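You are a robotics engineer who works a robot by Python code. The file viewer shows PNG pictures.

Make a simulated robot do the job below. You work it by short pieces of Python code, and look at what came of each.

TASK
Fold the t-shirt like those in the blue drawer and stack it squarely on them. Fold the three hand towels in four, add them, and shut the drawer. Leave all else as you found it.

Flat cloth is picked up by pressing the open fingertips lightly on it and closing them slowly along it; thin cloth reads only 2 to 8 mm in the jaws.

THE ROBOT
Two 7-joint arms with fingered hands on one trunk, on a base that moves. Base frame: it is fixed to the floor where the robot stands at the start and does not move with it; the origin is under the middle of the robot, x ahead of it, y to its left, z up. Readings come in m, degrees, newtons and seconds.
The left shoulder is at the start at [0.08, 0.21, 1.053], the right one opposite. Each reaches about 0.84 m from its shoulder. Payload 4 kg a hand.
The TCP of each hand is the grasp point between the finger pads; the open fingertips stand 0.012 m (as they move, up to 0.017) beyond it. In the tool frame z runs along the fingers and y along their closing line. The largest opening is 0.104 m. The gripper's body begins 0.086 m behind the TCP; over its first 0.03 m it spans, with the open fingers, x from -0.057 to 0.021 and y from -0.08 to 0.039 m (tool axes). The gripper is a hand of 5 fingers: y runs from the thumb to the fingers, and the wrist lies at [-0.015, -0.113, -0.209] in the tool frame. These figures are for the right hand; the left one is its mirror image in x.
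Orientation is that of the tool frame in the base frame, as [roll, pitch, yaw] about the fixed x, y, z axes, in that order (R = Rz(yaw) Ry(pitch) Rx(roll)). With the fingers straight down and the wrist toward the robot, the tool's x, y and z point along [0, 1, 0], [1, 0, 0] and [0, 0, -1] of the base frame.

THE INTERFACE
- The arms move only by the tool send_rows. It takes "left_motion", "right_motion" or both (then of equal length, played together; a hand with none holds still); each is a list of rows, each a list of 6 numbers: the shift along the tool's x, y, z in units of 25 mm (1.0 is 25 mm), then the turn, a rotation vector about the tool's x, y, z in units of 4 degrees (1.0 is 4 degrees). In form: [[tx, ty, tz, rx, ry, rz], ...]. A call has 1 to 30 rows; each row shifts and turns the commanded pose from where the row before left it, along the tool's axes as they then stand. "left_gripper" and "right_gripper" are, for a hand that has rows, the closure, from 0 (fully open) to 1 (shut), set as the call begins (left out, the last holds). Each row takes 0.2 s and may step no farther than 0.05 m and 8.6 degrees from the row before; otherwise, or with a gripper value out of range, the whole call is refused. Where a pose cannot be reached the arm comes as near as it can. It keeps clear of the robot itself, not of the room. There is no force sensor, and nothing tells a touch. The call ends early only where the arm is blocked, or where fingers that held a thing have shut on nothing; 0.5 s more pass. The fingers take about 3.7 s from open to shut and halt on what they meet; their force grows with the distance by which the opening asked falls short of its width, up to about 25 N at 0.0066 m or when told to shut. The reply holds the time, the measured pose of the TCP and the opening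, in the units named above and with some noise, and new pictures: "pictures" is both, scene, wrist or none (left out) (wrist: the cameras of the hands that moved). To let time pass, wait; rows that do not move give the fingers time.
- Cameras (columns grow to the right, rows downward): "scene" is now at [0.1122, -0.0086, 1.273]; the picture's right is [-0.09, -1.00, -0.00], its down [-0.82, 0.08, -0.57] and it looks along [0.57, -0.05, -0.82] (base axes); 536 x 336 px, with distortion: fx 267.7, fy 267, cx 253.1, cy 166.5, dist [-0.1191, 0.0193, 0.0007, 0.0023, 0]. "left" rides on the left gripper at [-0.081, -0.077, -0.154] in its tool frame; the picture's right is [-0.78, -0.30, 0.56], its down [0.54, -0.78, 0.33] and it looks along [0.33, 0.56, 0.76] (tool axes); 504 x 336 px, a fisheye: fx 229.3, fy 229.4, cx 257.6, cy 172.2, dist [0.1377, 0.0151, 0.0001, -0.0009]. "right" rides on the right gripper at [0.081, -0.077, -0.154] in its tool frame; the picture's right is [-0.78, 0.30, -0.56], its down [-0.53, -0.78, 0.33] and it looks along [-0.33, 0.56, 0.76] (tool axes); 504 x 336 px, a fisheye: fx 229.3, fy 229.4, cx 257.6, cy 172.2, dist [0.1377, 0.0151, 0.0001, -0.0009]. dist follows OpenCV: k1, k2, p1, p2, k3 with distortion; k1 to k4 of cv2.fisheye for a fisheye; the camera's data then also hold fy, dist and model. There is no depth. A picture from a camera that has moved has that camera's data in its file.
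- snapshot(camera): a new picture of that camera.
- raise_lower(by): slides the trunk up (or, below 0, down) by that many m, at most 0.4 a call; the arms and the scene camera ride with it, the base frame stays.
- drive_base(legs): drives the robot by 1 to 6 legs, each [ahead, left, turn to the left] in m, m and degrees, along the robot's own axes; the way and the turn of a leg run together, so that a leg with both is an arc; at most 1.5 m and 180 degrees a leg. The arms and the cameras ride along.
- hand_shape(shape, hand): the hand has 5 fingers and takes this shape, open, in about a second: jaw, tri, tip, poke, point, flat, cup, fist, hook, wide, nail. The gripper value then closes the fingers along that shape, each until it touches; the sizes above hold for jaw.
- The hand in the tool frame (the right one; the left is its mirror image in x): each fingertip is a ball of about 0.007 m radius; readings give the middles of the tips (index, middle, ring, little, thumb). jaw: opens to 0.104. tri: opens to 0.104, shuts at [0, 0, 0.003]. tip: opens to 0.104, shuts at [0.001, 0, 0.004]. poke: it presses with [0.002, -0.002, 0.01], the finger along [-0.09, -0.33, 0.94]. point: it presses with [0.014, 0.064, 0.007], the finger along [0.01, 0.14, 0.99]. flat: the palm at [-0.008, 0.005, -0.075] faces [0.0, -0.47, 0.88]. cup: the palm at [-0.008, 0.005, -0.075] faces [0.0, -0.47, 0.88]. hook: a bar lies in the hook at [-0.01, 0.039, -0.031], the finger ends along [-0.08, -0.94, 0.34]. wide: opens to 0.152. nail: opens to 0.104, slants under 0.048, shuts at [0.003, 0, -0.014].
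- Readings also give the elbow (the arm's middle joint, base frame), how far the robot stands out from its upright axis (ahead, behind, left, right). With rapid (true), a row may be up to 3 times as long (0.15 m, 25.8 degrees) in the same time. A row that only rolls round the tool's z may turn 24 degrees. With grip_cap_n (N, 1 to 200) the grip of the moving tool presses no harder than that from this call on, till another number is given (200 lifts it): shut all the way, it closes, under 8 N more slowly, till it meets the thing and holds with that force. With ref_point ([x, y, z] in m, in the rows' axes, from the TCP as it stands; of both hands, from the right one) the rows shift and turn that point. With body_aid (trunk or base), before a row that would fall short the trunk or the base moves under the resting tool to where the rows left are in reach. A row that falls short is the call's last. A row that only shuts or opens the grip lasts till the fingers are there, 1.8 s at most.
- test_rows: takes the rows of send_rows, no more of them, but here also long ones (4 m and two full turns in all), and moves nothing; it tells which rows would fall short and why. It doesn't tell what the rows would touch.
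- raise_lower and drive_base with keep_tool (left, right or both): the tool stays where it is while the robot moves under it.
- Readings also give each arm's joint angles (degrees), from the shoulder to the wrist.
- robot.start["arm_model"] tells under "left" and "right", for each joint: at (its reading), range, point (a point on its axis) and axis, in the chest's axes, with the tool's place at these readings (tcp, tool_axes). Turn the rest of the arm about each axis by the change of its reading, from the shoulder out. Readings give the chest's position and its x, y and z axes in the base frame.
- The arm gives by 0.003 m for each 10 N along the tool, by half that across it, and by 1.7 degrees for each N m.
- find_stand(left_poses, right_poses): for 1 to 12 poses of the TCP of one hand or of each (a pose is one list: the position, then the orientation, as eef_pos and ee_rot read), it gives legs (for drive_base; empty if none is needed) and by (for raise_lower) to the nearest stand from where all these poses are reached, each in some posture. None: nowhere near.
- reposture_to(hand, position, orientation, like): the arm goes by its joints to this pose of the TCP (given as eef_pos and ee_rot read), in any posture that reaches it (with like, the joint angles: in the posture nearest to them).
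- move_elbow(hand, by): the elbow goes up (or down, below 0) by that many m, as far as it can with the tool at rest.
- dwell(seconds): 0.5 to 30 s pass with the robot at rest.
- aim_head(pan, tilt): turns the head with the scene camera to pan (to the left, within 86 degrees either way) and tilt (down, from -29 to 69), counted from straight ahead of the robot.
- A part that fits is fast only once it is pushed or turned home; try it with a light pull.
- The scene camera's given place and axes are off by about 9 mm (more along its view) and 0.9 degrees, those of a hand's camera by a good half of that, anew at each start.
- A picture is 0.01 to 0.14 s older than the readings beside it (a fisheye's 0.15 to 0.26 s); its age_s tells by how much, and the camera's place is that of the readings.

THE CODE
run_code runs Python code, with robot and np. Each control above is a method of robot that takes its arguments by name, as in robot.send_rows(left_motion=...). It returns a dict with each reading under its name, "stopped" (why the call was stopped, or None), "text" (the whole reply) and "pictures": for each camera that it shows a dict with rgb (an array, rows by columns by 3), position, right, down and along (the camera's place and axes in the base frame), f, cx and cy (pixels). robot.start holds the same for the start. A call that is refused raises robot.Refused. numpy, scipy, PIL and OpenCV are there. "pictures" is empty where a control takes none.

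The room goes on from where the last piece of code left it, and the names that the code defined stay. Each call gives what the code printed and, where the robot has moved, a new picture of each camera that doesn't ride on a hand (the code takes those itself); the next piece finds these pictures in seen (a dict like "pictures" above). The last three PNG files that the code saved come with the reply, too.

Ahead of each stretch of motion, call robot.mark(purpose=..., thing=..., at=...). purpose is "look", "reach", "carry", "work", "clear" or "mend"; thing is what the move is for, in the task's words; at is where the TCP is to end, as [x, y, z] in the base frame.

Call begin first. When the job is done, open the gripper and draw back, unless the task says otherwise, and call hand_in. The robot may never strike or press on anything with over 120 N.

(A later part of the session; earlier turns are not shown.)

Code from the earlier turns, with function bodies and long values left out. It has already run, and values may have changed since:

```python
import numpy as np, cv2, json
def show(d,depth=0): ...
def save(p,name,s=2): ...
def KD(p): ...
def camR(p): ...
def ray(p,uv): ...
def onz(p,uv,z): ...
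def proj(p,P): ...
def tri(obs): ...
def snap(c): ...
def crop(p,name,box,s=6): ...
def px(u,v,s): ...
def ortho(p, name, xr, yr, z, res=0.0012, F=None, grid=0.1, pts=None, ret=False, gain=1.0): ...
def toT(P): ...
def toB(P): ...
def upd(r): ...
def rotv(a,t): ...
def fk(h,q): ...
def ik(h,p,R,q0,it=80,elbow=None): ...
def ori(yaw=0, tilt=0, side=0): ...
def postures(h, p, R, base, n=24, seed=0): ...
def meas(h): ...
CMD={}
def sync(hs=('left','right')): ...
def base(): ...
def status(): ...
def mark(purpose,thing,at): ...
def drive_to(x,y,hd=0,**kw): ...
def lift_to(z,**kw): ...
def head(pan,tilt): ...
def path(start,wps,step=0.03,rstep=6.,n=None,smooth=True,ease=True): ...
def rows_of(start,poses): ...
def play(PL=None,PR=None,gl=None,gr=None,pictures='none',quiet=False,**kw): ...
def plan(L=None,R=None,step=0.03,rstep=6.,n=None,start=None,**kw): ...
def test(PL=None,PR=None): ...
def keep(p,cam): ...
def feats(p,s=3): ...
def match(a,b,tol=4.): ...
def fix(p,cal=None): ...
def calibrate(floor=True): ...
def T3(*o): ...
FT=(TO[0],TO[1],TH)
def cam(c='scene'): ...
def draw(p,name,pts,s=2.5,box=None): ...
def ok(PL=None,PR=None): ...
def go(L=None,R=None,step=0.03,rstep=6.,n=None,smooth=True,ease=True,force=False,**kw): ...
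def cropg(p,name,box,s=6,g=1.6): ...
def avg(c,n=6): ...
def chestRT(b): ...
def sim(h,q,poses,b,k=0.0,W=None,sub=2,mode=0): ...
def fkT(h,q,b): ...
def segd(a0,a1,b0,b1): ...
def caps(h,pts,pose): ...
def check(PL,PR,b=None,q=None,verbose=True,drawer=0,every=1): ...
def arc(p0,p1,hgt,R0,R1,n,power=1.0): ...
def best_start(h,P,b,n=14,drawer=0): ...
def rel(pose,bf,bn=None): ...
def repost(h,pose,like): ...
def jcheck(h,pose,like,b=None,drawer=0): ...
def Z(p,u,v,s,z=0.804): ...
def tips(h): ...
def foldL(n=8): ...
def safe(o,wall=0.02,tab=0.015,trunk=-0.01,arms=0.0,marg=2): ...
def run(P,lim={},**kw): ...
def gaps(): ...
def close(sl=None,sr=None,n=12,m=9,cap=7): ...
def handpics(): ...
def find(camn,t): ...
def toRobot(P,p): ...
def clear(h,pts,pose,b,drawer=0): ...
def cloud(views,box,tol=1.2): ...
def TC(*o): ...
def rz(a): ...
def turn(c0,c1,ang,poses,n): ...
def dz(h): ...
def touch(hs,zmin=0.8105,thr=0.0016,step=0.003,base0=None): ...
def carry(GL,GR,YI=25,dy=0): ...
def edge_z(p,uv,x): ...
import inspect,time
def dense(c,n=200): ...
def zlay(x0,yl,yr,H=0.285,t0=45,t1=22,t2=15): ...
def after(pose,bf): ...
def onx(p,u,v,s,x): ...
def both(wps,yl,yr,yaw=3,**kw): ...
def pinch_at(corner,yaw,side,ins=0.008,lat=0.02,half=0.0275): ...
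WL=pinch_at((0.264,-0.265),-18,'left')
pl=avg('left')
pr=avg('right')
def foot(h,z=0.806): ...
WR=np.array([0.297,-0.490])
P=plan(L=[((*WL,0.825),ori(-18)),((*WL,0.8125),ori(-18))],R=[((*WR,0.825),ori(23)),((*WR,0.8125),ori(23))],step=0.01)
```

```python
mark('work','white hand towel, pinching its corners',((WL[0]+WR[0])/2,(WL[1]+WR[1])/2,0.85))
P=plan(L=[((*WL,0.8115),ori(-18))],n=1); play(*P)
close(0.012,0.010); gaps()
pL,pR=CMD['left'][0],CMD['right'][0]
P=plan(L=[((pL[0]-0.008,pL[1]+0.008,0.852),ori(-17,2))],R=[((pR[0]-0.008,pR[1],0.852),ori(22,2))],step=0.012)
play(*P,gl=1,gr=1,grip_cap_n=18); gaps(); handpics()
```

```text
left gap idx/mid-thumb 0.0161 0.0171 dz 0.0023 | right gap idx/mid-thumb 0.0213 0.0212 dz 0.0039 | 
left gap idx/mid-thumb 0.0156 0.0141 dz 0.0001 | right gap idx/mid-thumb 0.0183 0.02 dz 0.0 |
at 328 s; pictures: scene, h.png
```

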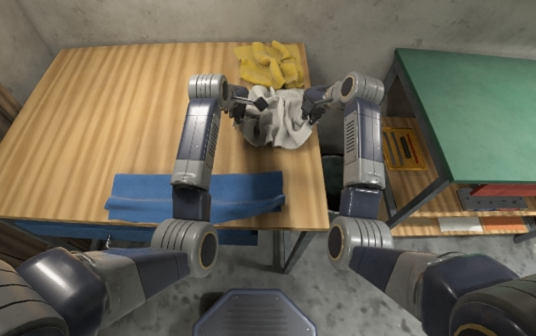

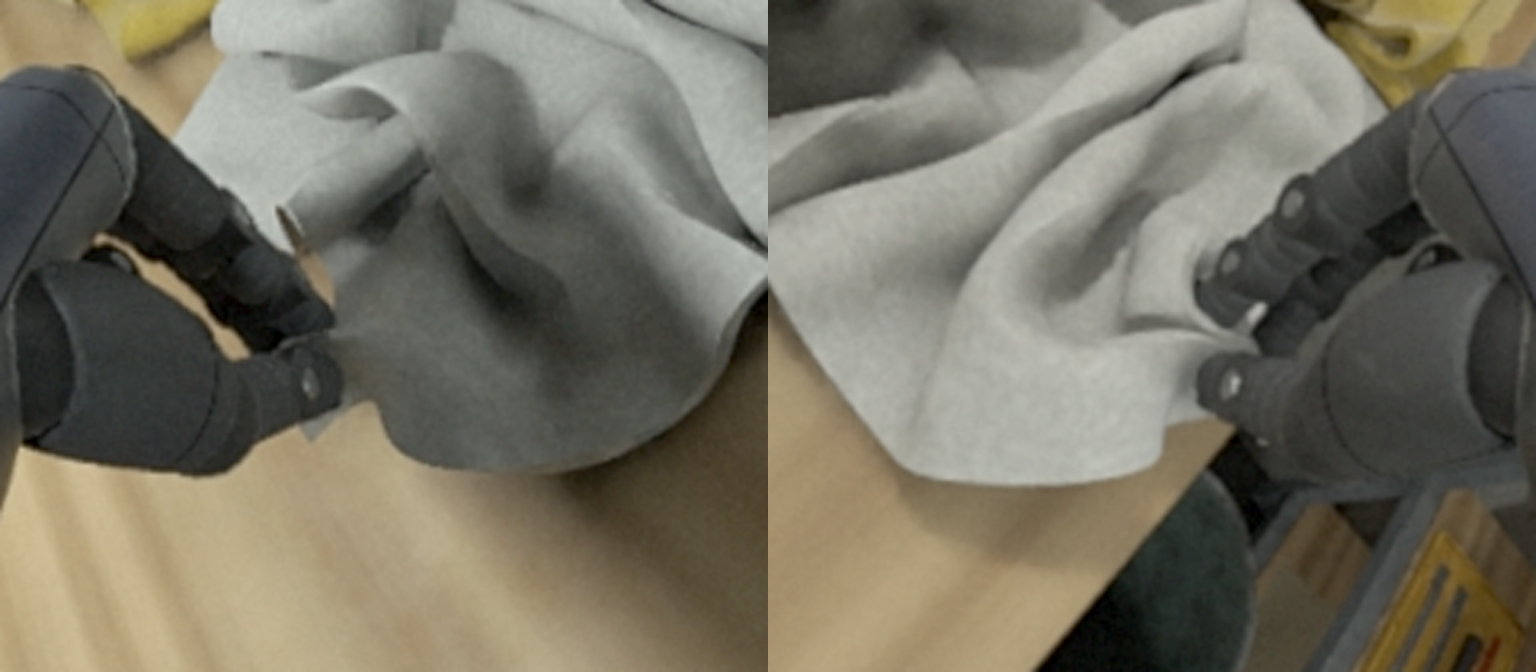

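```python
mark('work','white hand towel, spreading it',(0.18,-0.28,1.10))
P=plan(L=[((0.26,-0.235,0.94),ori(-12,14)),((0.22,-0.15,1.03),ori(-7,30)),((0.185,-0.085,1.10),ori(-4,42))],
       R=[((0.265,-0.485,0.94),ori(15,14)),((0.22,-0.485,1.03),ori(8,30)),((0.185,-0.485,1.10),ori(4,42))],step=0.022)
run(P); status(); gaps()
ps=avg('scene'); pl=avg('left'); pr=avg('right')
save(pl,'l.png',2); save(pr,'r.png',2); save(ps,'s.png',2)
```

```text
left {'err': 0.0, 'wall': 0.426, 'tab': 0.098, 'trunk': 0.143, 'marg': 21, 'dq': 6, 'q': [-15, 20, 37, 126, 23, -71, -25], 'elb': [-0.173, -0.163, 0.934]}
right {'err': 0.0, 'wall': 0.421, 'tab': 0.097, 'trunk': 0.114, 'marg': 18, 'dq': 5, 'q': [-22, 15, 15, 129, -5, -64, -1], 'elb': [-0.2, -0.521, 0.927]}
arms 0.054
t 331.5 base [-0.333 -0.34   0.3    1.22 ] stands [0.54, 0.27, 0.33, 0.29]
left [ 0.1851 -0.0846  1.1001] z [ 0.67 -0.05 -0.74] y [ 0.74 -0.05  0.67] w 0.0 err [0.0001 0.0004 0.0001] q [-15, 20, 38, 128, 23, -72, -25] elb [-0.17 -0.16  0.93]
right [ 0.1857 -0.4843  1.1002] z [ 0.67  0.05 -0.74] y [0.74 0.05 0.67] w 0.0 err [0.0007 0.0007 0.0002] q [-23, 15, 16, 130, -5, -65, -1] elb [-0.2  -0.52  0.92]
left gap idx/mid-thumb 0.0169 0.0149 dz 0.0001 | right gap idx/mid-thumb 0.0178 0.0182 dz 0.0002 |
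at 334 s; pictures: scene, l.png, r.png, s.png
```

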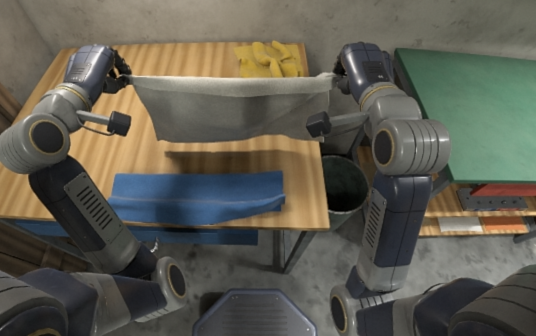

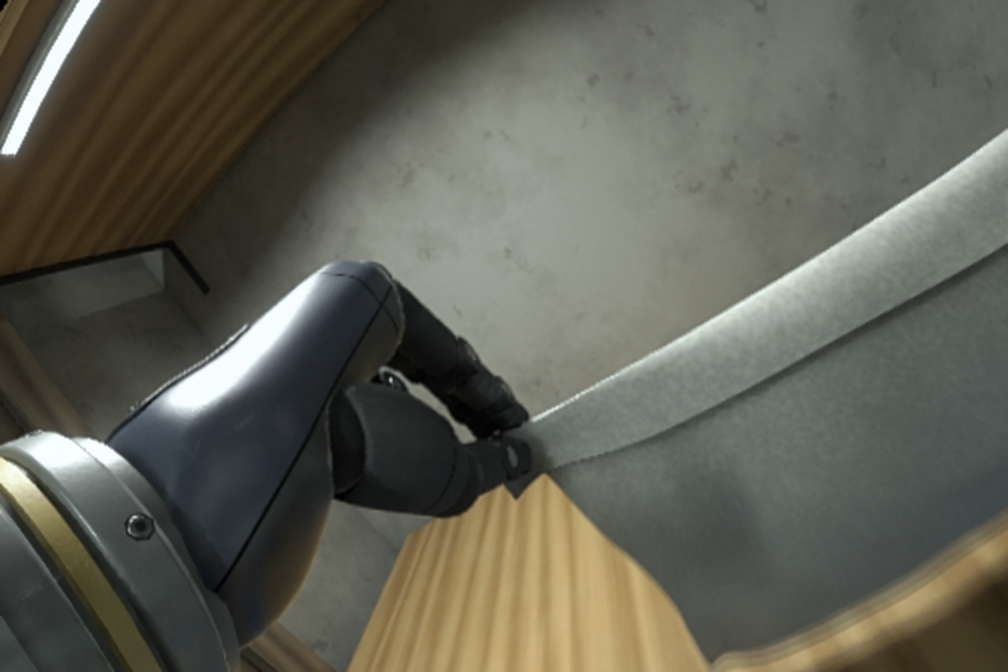

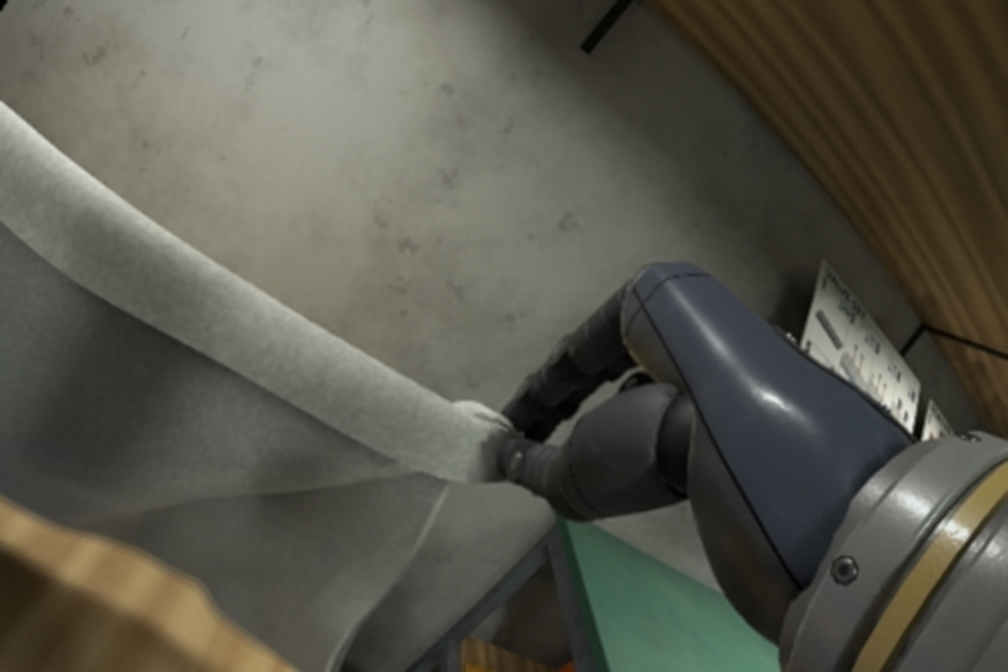

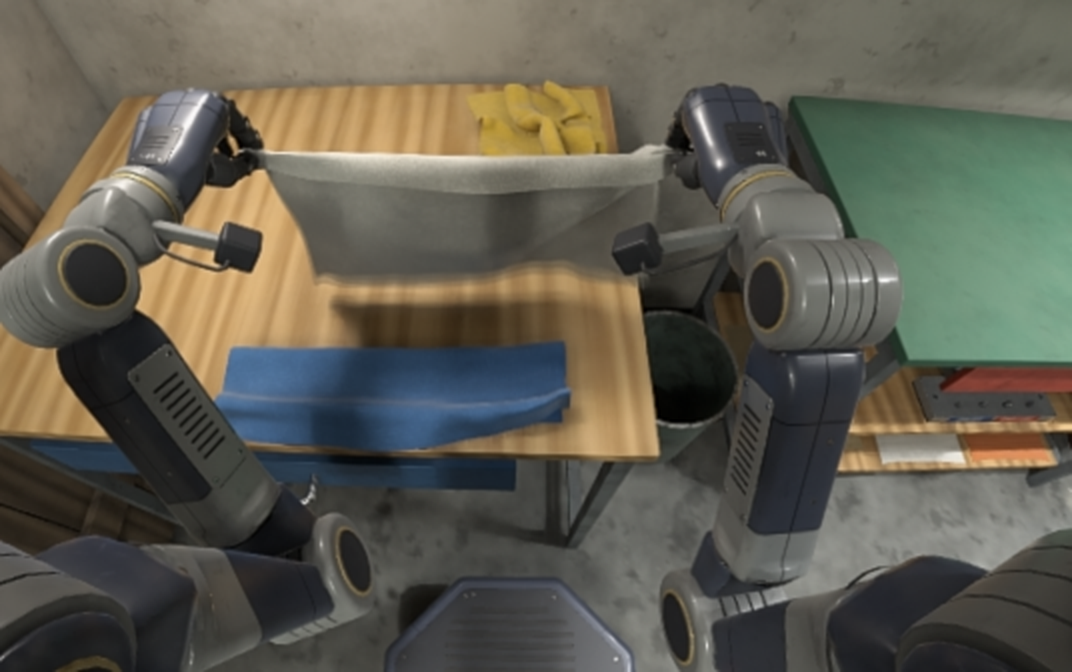

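```python
time.sleep(1.5)
ps=avg('scene',4); pl=avg('left',4); pr=avg('right',4)
cropg(ps,'c.png',(115,60,355,160),5,1.0); save(pl,'l.png',2); save(pr,'r.png',2)
for x in (0.18,0.195,0.21):
    print(x,[onx(ps,u,v,2,x).round(3) for u,v in ((316,277),(420,281),(540,262),(615,278))])
```

```text
0.18 [array([ 0.18 , -0.089,  0.907]), array([ 0.18 , -0.219,  0.899]), array([ 0.18 , -0.367,  0.937]), array([ 0.18 , -0.46 ,  0.908])]
0.195 [array([ 0.195, -0.079,  0.887]), array([ 0.195, -0.215,  0.879]), array([ 0.195, -0.368,  0.919]), array([ 0.195, -0.465,  0.888])]
0.21 [array([ 0.21 , -0.07 ,  0.868]), array([ 0.21 , -0.211,  0.859]), array([ 0.21 , -0.369,  0.9  ]), array([ 0.21 , -0.47 ,  0.868])]
at 335 s; pictures: c.png, l.png, r.png
```

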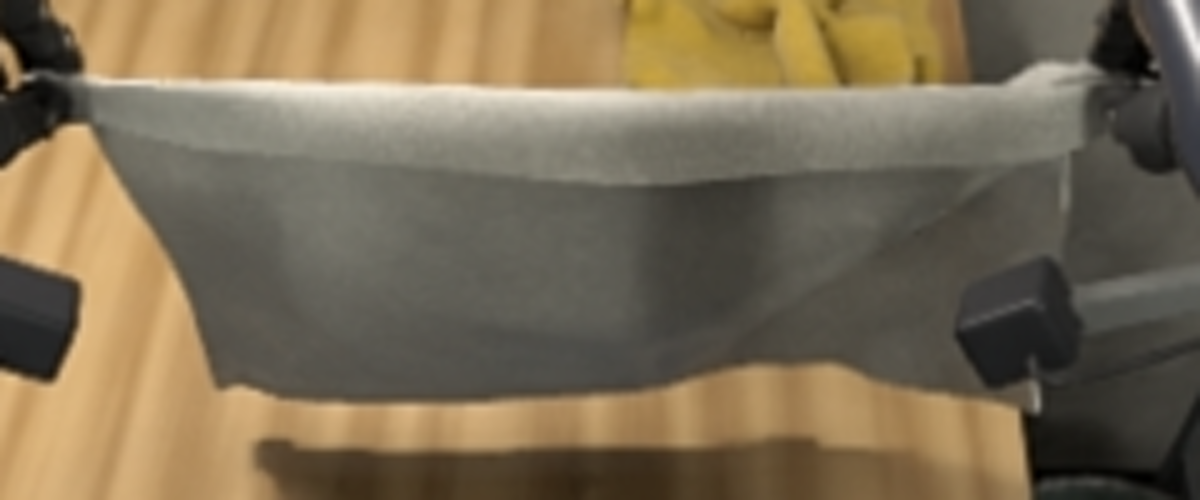

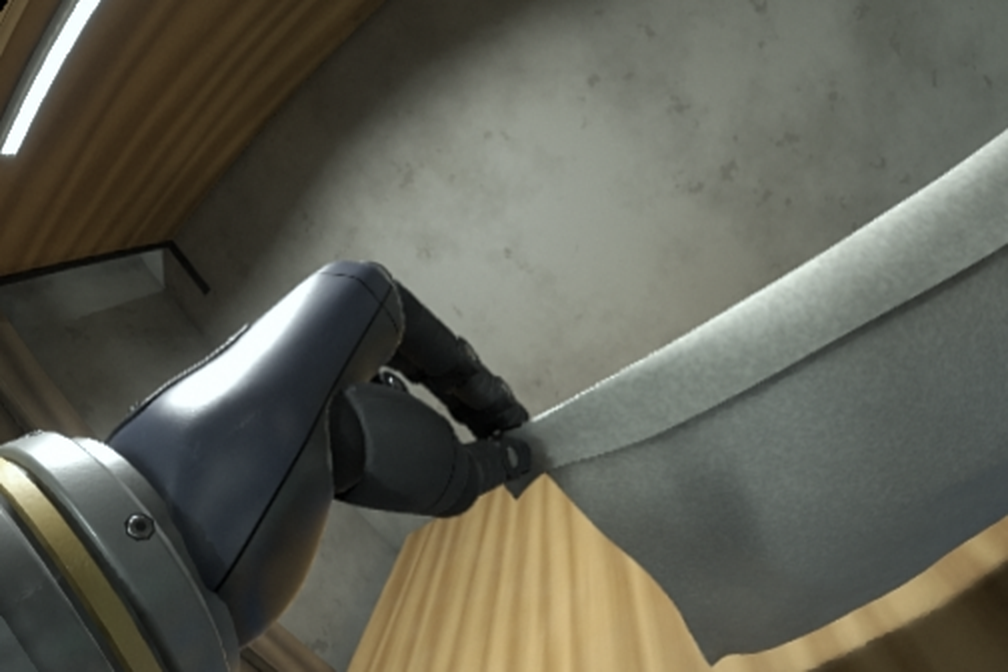

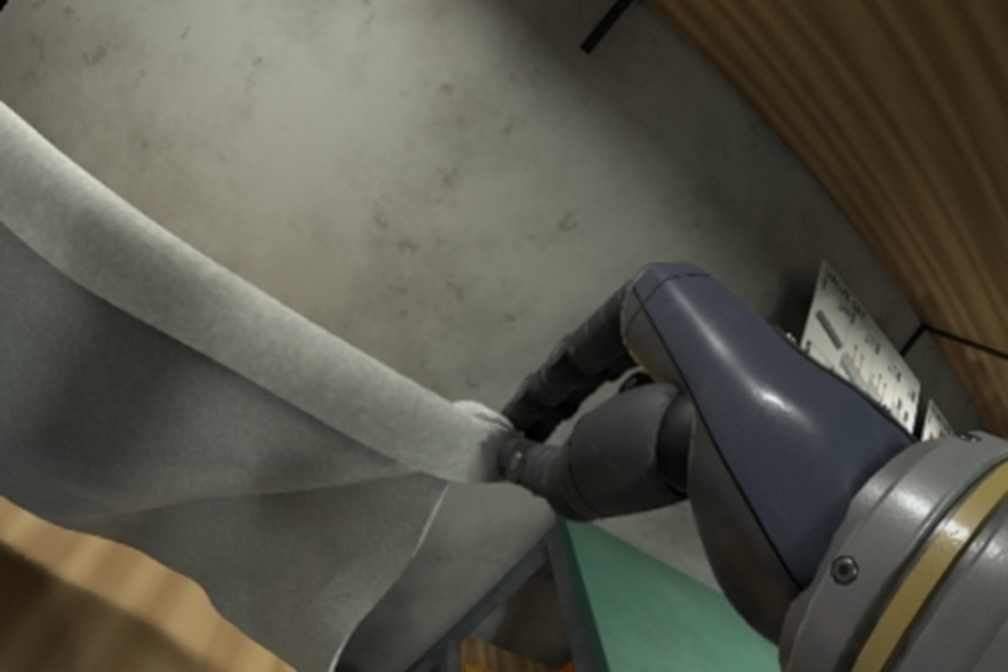

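```python
yl,yr=-0.068,-0.478
P=plan(L=[((0.14,yl,1.05),ori(-4,38)),((0.16,yl,1.03),ori(-4,35)),((0.24,yl,0.993),ori(-3,27)),((0.33,yl,0.915),ori(-3,15))],
       R=[((0.14,yr,1.03),ori(4,38)),((0.16,yr,1.005),ori(4,35)),((0.24,yr,0.965),ori(3,27)),((0.33,yr,0.888),ori(3,15))],step=0.02)
mark('work','white hand towel, first fold',(0.33,-0.27,0.90))
run(P); status(); gaps()
ps=avg('scene'); pl=avg('left'); pr=avg('right')
save(pl,'l.png',2); save(pr,'r.png',2)
ortho(ps,'o.png',(0.05,0.45),(-0.58,0.05),0.805,F=FT,res=0.0006,grid=0.05,gain=1.0)
```

```text
left {'err': 0.0, 'wall': 0.402, 'tab': 0.135, 'trunk': 0.127, 'marg': 16, 'dq': 5, 'q': [-9, 39, 32, 75, 3, -62, -30], 'elb': [-0.084, -0.166, 0.977]}
right {'err': 0.0, 'wall': 0.402, 'tab': 0.118, 'trunk': 0.09, 'marg': 13, 'dq': 6, 'q': [-17, 33, 17, 75, -7, -54, -3], 'elb': [-0.116, -0.5, 0.958]}
arms 0.214
t 339.3 base [-0.333 -0.34   0.3    1.22 ] stands [0.7, 0.27, 0.34, 0.29]
left [ 0.3304 -0.0677  0.9142] z [ 0.26 -0.02 -0.97] y [ 0.96 -0.05  0.26] w 0.0 err [ 0.0004  0.0003 -0.0008] q [-10, 38, 34, 77, 4, -63, -30] elb [-0.09 -0.17  0.97]
right [ 0.3301 -0.4764  0.887 ] z [ 0.26  0.02 -0.97] y [0.96 0.05 0.26] w 0.0 err [ 0.0001  0.0016 -0.001 ] q [-18, 32, 18, 76, -6, -54, -4] elb [-0.12 -0.5   0.96]
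left gap idx/mid-thumb 0.0146 0.0131 dz -0.0008 | right gap idx/mid-thumb 0.0176 0.0176 dz -0.001 |
at 339 s; pictures: scene, l.png, r.png, o.png
```

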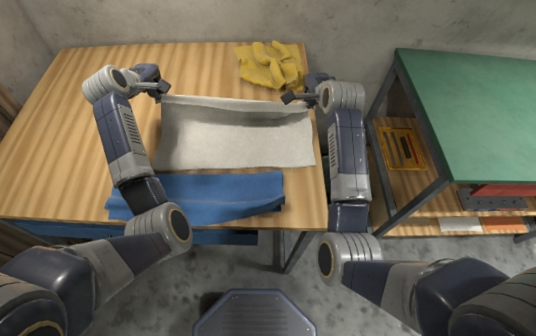

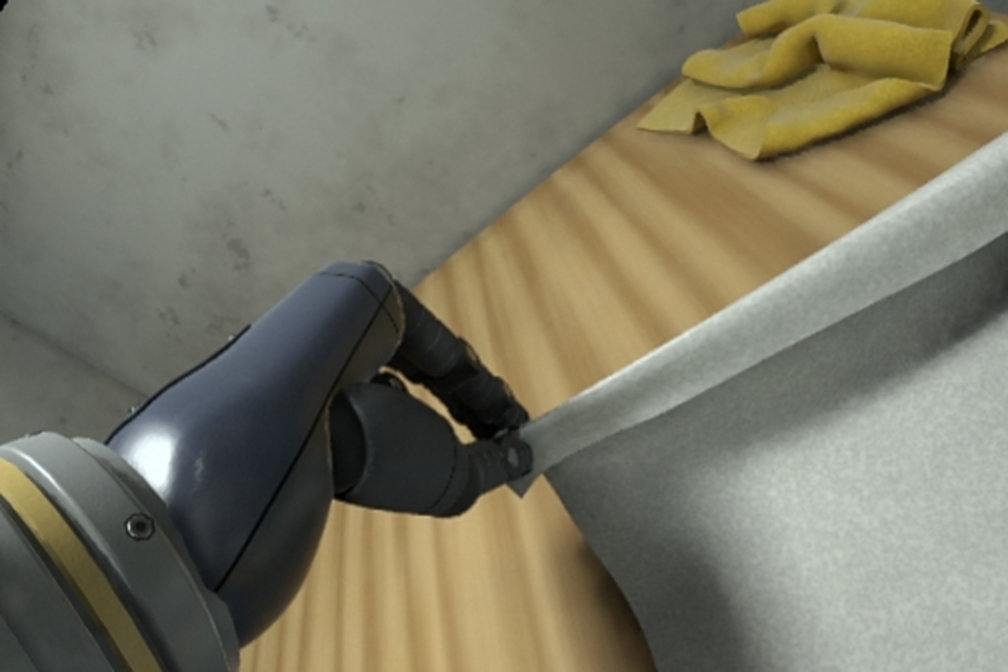

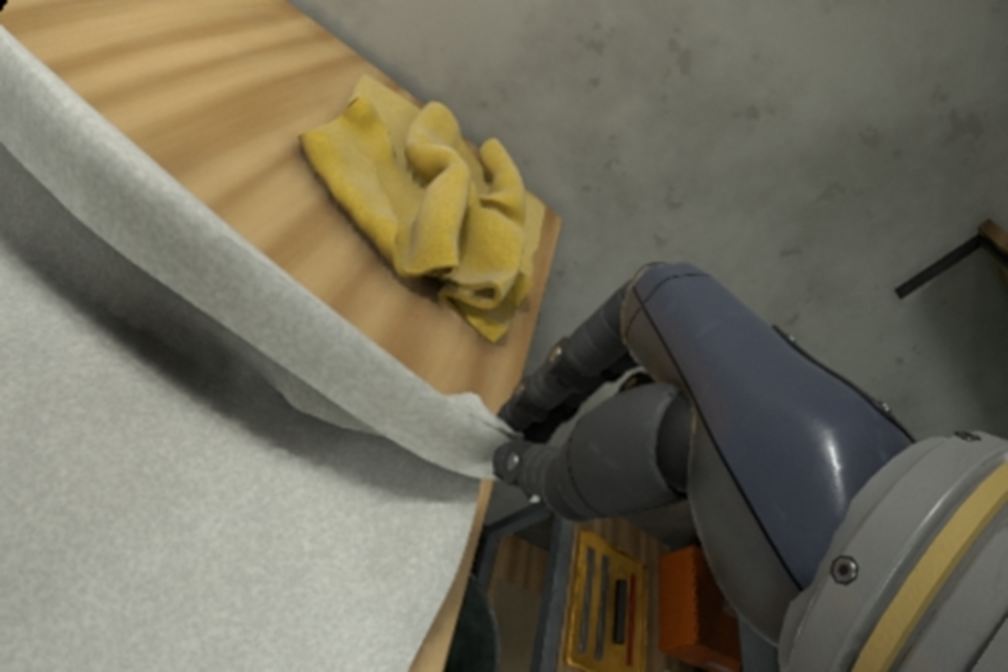

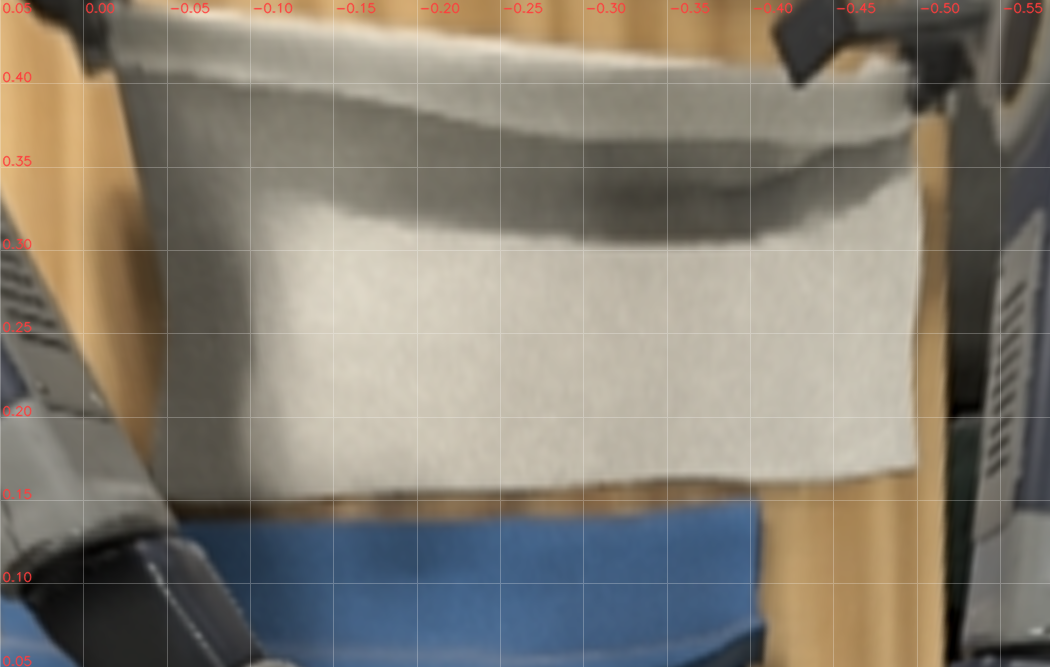

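```python
yl,yr=-0.064,-0.474
P=plan(L=[((0.28,yl,0.915),ori(-2,8)),((0.225,yl,0.892),ori(0,0)),((0.185,yl,0.853),ori(2,-6)),((0.192,yl,0.836),ori(2,-6)),((0.204,yl,0.824),ori(2,-6))],
       R=[((0.30,yr,0.886),ori(4,8)),((0.265,yr,0.875),ori(5,0)),((0.235,yr,0.85),ori(6,-6)),((0.243,yr,0.836),ori(6,-6)),((0.255,yr,0.826),ori(6,-6))],n=15)
print(np.round([p[0] for p in P[0]],3)[:,[0,2]].T); print(np.round([p[0] for p in P[1]],3)[:,[0,2]].T)
print([round(float(np.linalg.norm(a[0]-b[0])),3) for a,b in zip(*P)])
```

```text
[[0.323 0.308 0.294 0.28  0.266 0.252 0.239 0.227 0.214 0.201 0.19  0.185
  0.19  0.198 0.204]
 [0.915 0.915 0.915 0.915 0.913 0.908 0.901 0.893 0.885 0.876 0.865 0.853
  0.84  0.829 0.824]]
[[0.326 0.317 0.308 0.299 0.29  0.28  0.271 0.263 0.252 0.242 0.236 0.236
  0.243 0.25  0.255]
 [0.888 0.888 0.887 0.886 0.884 0.881 0.878 0.874 0.868 0.861 0.854 0.845
  0.836 0.829 0.826]]
[0.411, 0.411, 0.411, 0.411, 0.412, 0.412, 0.412, 0.412, 0.412, 0.412, 0.413, 0.413, 0.413, 0.413, 0.413]
at 339 s; pictures: none, as the robot has not moved
```

```python
mark('work','white hand towel, first fold',(0.23,-0.27,0.825))
run(P); status(); gaps()
ps=avg('scene'); pl=avg('left'); pr=avg('right')
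save(pl,'l.png',2); save(pr,'r.png',2)
ortho(ps,'o.png',(0.05,0.45),(-0.58,0.05),0.808,F=FT,res=0.0006,grid=0.05,gain=1.0)
```

```text
left {'err': 0.0, 'wall': 0.409, 'tab': 0.064, 'trunk': 0.166, 'marg': 31, 'dq': 3, 'q': [-14, 26, 35, 85, -4, -77, -21], 'elb': [-0.147, -0.167, 0.943]}
right {'err': 0.0, 'wall': 0.406, 'tab': 0.066, 'trunk': 0.167, 'marg': 37, 'dq': 3, 'q': [-18, 32, 18, 73, -7, -73, -5], 'elb': [-0.121, -0.498, 0.956]}
arms 0.208
t 342.9 base [-0.333 -0.34   0.3    1.22 ] stands [0.64, 0.27, 0.34, 0.29]
left [ 0.2032 -0.0639  0.8243] z [-0.1  -0.01 -0.99] y [ 0.99  0.03 -0.1 ] w 0.0 err [-0.0008  0.0001  0.0003] q [-15, 25, 36, 87, -4, -77, -20] elb [-0.15 -0.16  0.94]
right [ 0.2545 -0.4731  0.8262] z [-0.11 -0.01 -0.99] y [ 0.99  0.11 -0.11] w 0.0 err [-0.0005  0.0009  0.0002] q [-18, 31, 17, 75, -6, -74, -6] elb [-0.12 -0.5   0.95]
left gap idx/mid-thumb 0.0146 0.0131 dz 0.0003 | right gap idx/mid-thumb 0.0177 0.0188 dz 0.0002 |
at 343 s; pictures: scene, l.png, r.png, o.png
```

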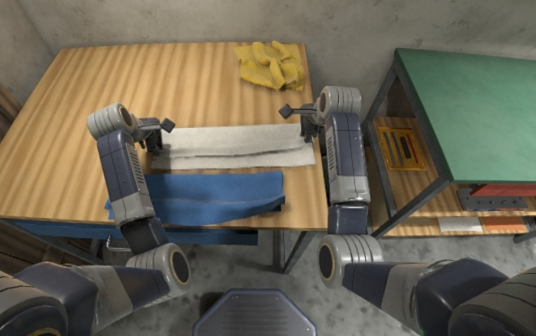

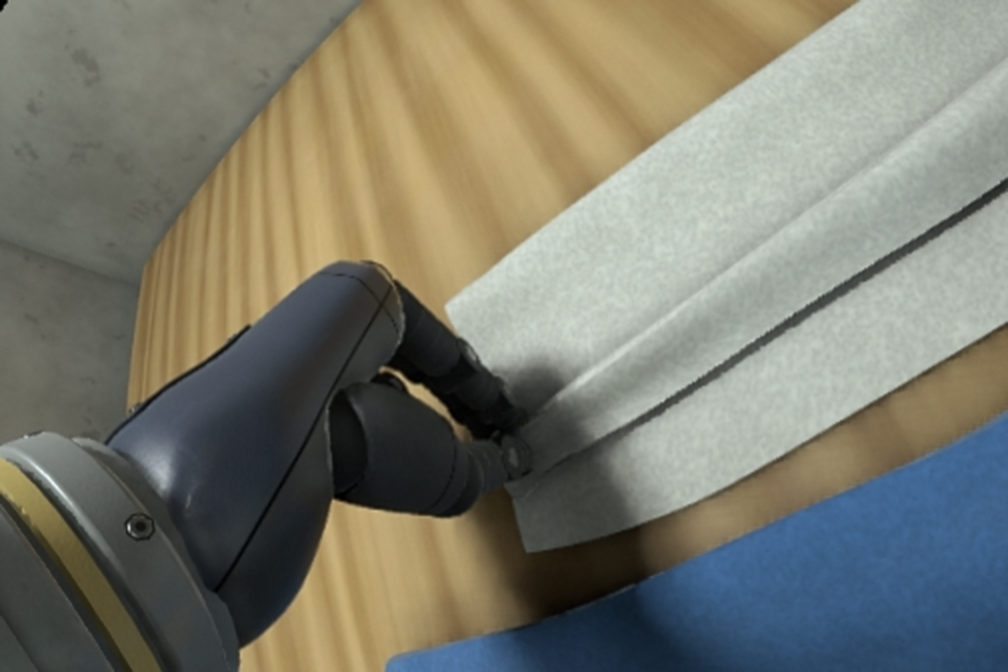

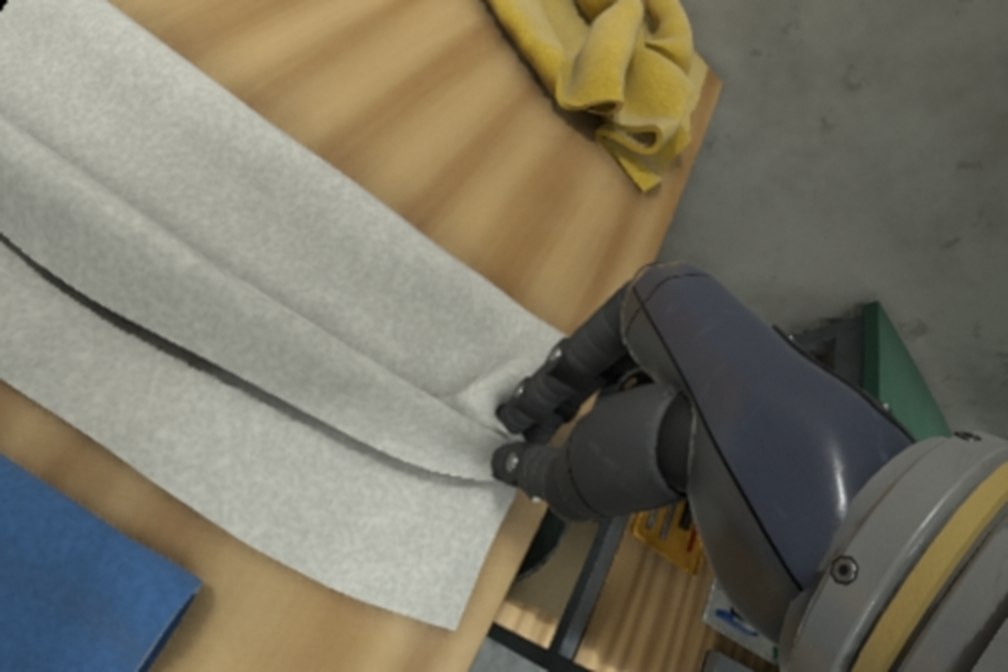

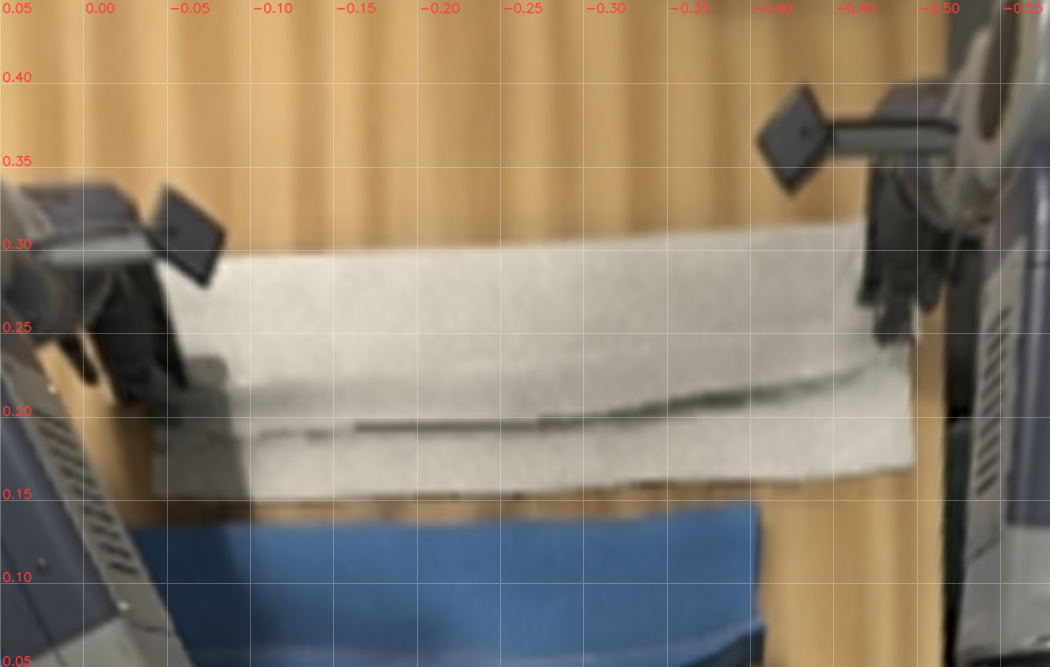

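```python
P=plan(L=[((0.195,yl,0.842),ori(2,-6)),((0.172,yl,0.847),ori(2,-6)),((0.173,yl,0.835),ori(2,-6)),((0.182,yl,0.824),ori(2,-6))],
       R=[((0.243,yr,0.843),ori(6,-6)),((0.213,yr,0.848),ori(6,-6)),((0.213,yr,0.836),ori(6,-6)),((0.222,yr,0.826),ori(6,-6))],n=9)
run(P); gaps()
ps=avg('scene'); pl=avg('left'); pr=avg('right')
save(pl,'l.png',2); save(pr,'r.png',2)
ortho(ps,'o.png',(0.05,0.45),(-0.58,0.05),0.808,F=FT,res=0.0006,grid=0.05,gain=1.0)
```

```text
left {'err': 0.0, 'wall': 0.508, 'tab': 0.064, 'trunk': 0.162, 'marg': 32, 'dq': 3, 'q': [-15, 22, 36, 90, -2, -78, -20], 'elb': [-0.166, -0.165, 0.936]}
right {'err': 0.0, 'wall': 0.456, 'tab': 0.066, 'trunk': 0.164, 'marg': 35, 'dq': 3, 'q': [-20, 26, 17, 82, -6, -75, -4], 'elb': [-0.149, -0.505, 0.943]}
arms 0.206
left gap idx/mid-thumb 0.0146 0.0131 dz 0.0002 | right gap idx/mid-thumb 0.0177 0.0188 dz 0.0001 |
at 345 s; pictures: scene, l.png, r.png, o.png
```

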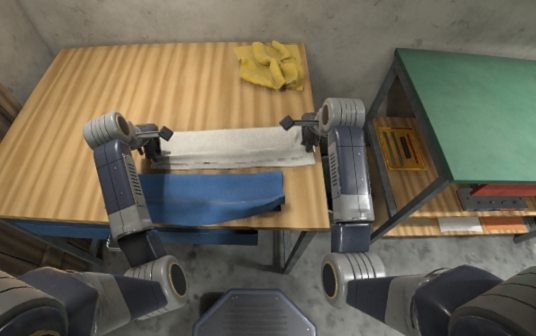

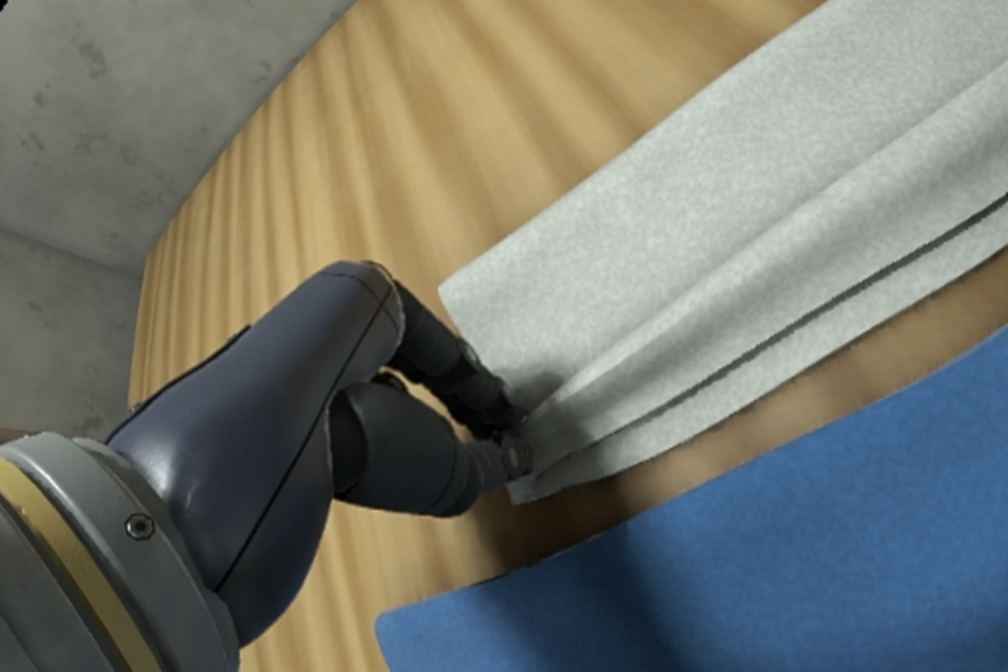

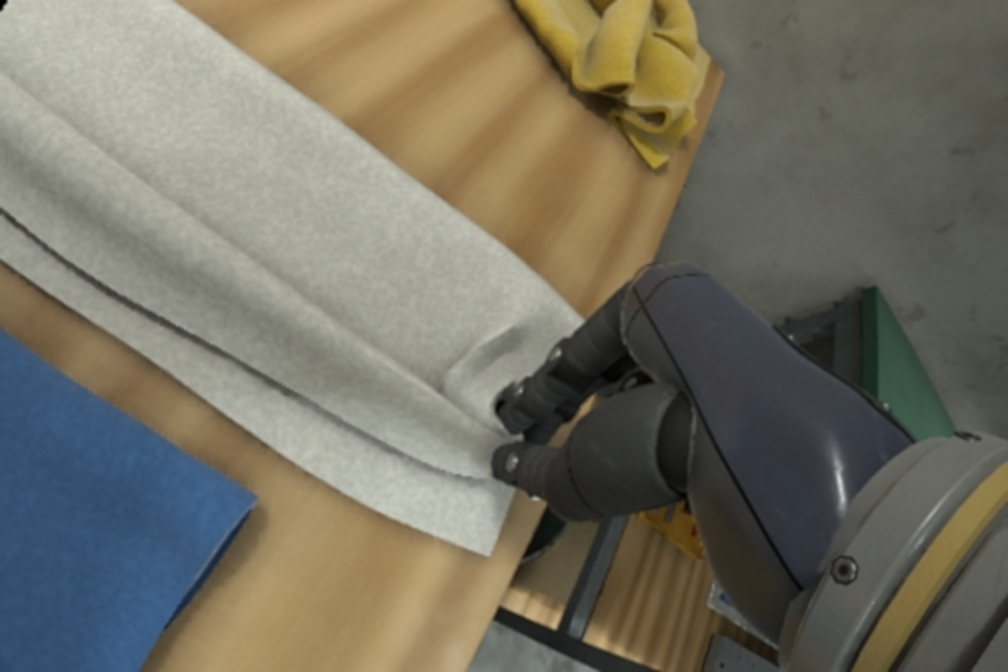

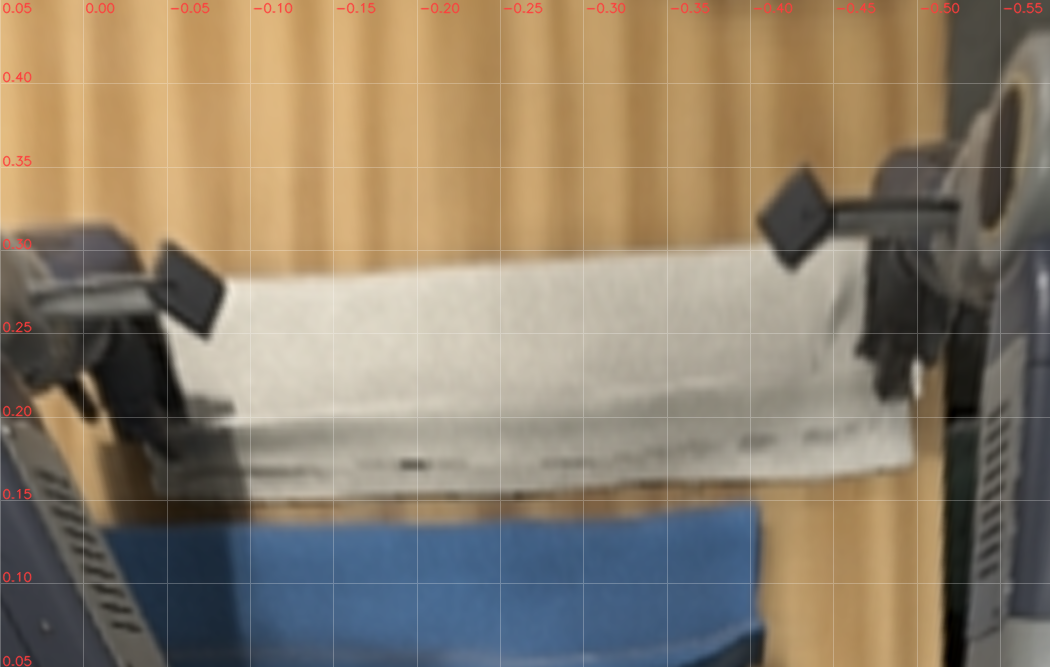

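```python
mark('clear','white hand towel',(0.19,-0.27,0.90))
P=plan(L=[((0.176,yl,0.825),ori(2,-3))],R=[((0.214,yr,0.826),ori(6,-3))],n=6)
play(*P,gl=0.6,gr=0.6,grip_cap_n=200); gaps()
ps=avg('scene',3); pl=avg('left',3); pr=avg('right',3)
save(pl,'l.png',2); save(pr,'r.png',2)
ortho(ps,'o.png',(0.05,0.45),(-0.58,0.05),0.808,F=FT,res=0.0006,grid=0.05,gain=1.0)
```

```text
left gap idx/mid-thumb 0.0579 0.0577 dz -0.0004 | right gap idx/mid-thumb 0.0565 0.0572 dz -0.0001 |
at 347 s; pictures: scene, l.png, r.png, o.png
```

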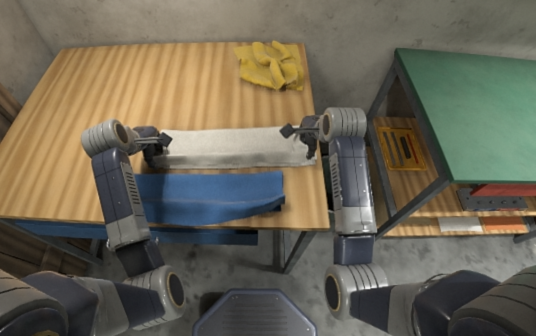

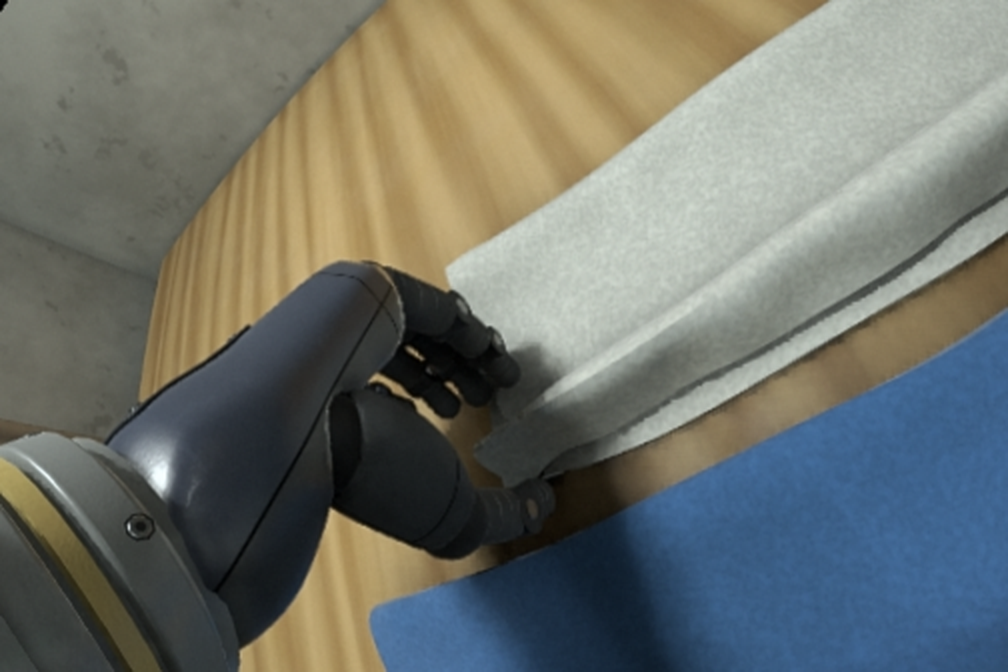

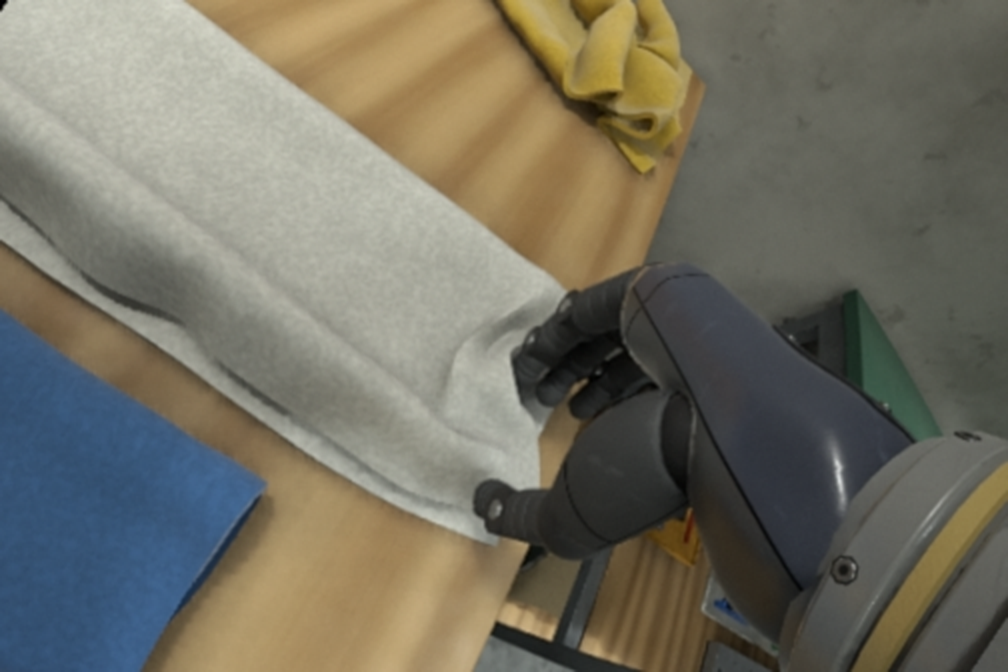

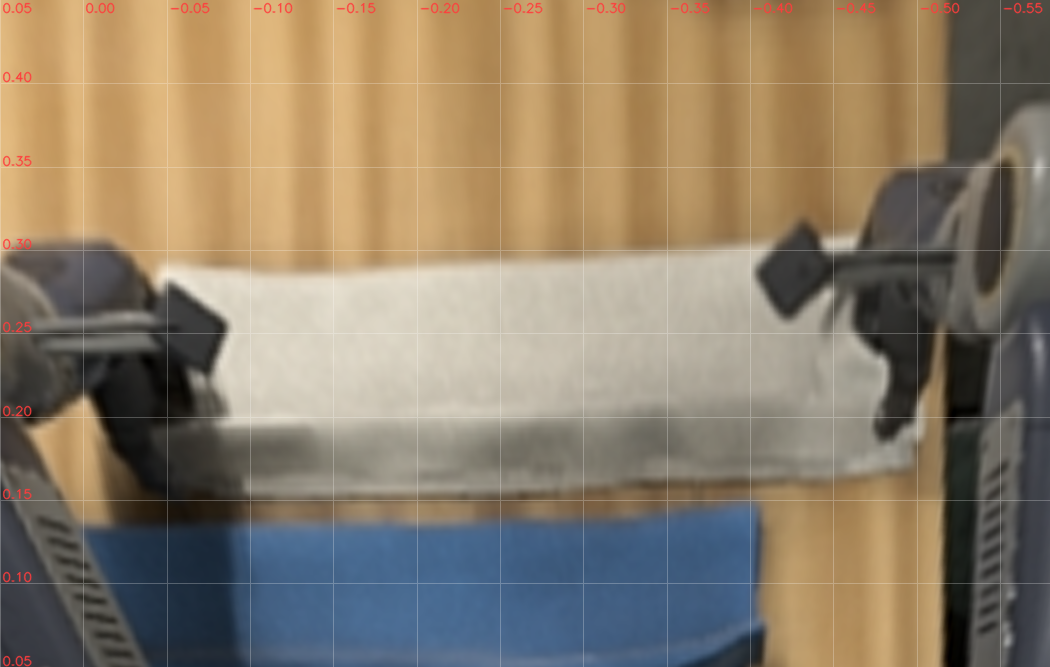

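```python
P=plan(L=[((0.176,yl,0.85),ori(2,0)),((0.19,yl-0.01,0.93),ori(-4,8))],R=[((0.214,yr,0.85),ori(6,0)),((0.22,yr,0.93),ori(6,8))],step=0.025)
run(P); status()
ps=avg('scene'); pl=avg('left'); pr=avg('right')
save(ps,'s.png',2)
ortho(ps,'o1.png',(0.42,0.78),(-0.56,-0.2),0.806,F=FT,res=0.0005,grid=0.05,gain=1.0)
ortho(pr,'o2.png',(0.42,0.78),(-0.56,-0.2),0.806,F=FT,res=0.0005,grid=0.05,gain=1.0)
```

```text
left {'err': 0.0, 'wall': 0.536, 'tab': 0.074, 'trunk': 0.159, 'marg': 31, 'dq': 4, 'q': [-14, 23, 35, 105, 6, -84, -26], 'elb': [-0.159, -0.165, 0.939]}
right {'err': 0.0, 'wall': 0.499, 'tab': 0.075, 'trunk': 0.161, 'marg': 36, 'dq': 4, 'q': [-20, 24, 16, 101, -4, -79, -4], 'elb': [-0.158, -0.506, 0.939]}
arms 0.207
t 348.1 base [-0.333 -0.34   0.3    1.221] stands [0.61, 0.27, 0.34, 0.29]
left [ 0.1891 -0.073   0.93  ] z [ 0.14 -0.01 -0.99] y [ 0.99 -0.07  0.14] w 0.0405 err [-0.0009  0.001   0.    ] q [-16, 22, 37, 107, 6, -84, -26] elb [-0.16 -0.17  0.94]
right [ 0.2199 -0.4737  0.9309] z [ 0.14  0.01 -0.99] y [0.99 0.1  0.14] w 0.0413 err [-0.0001  0.0003  0.0009] q [-20, 23, 16, 102, -4, -79, -4] elb [-0.16 -0.51  0.94]
at 348 s; pictures: scene, s.png, o1.png, o2.png
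```

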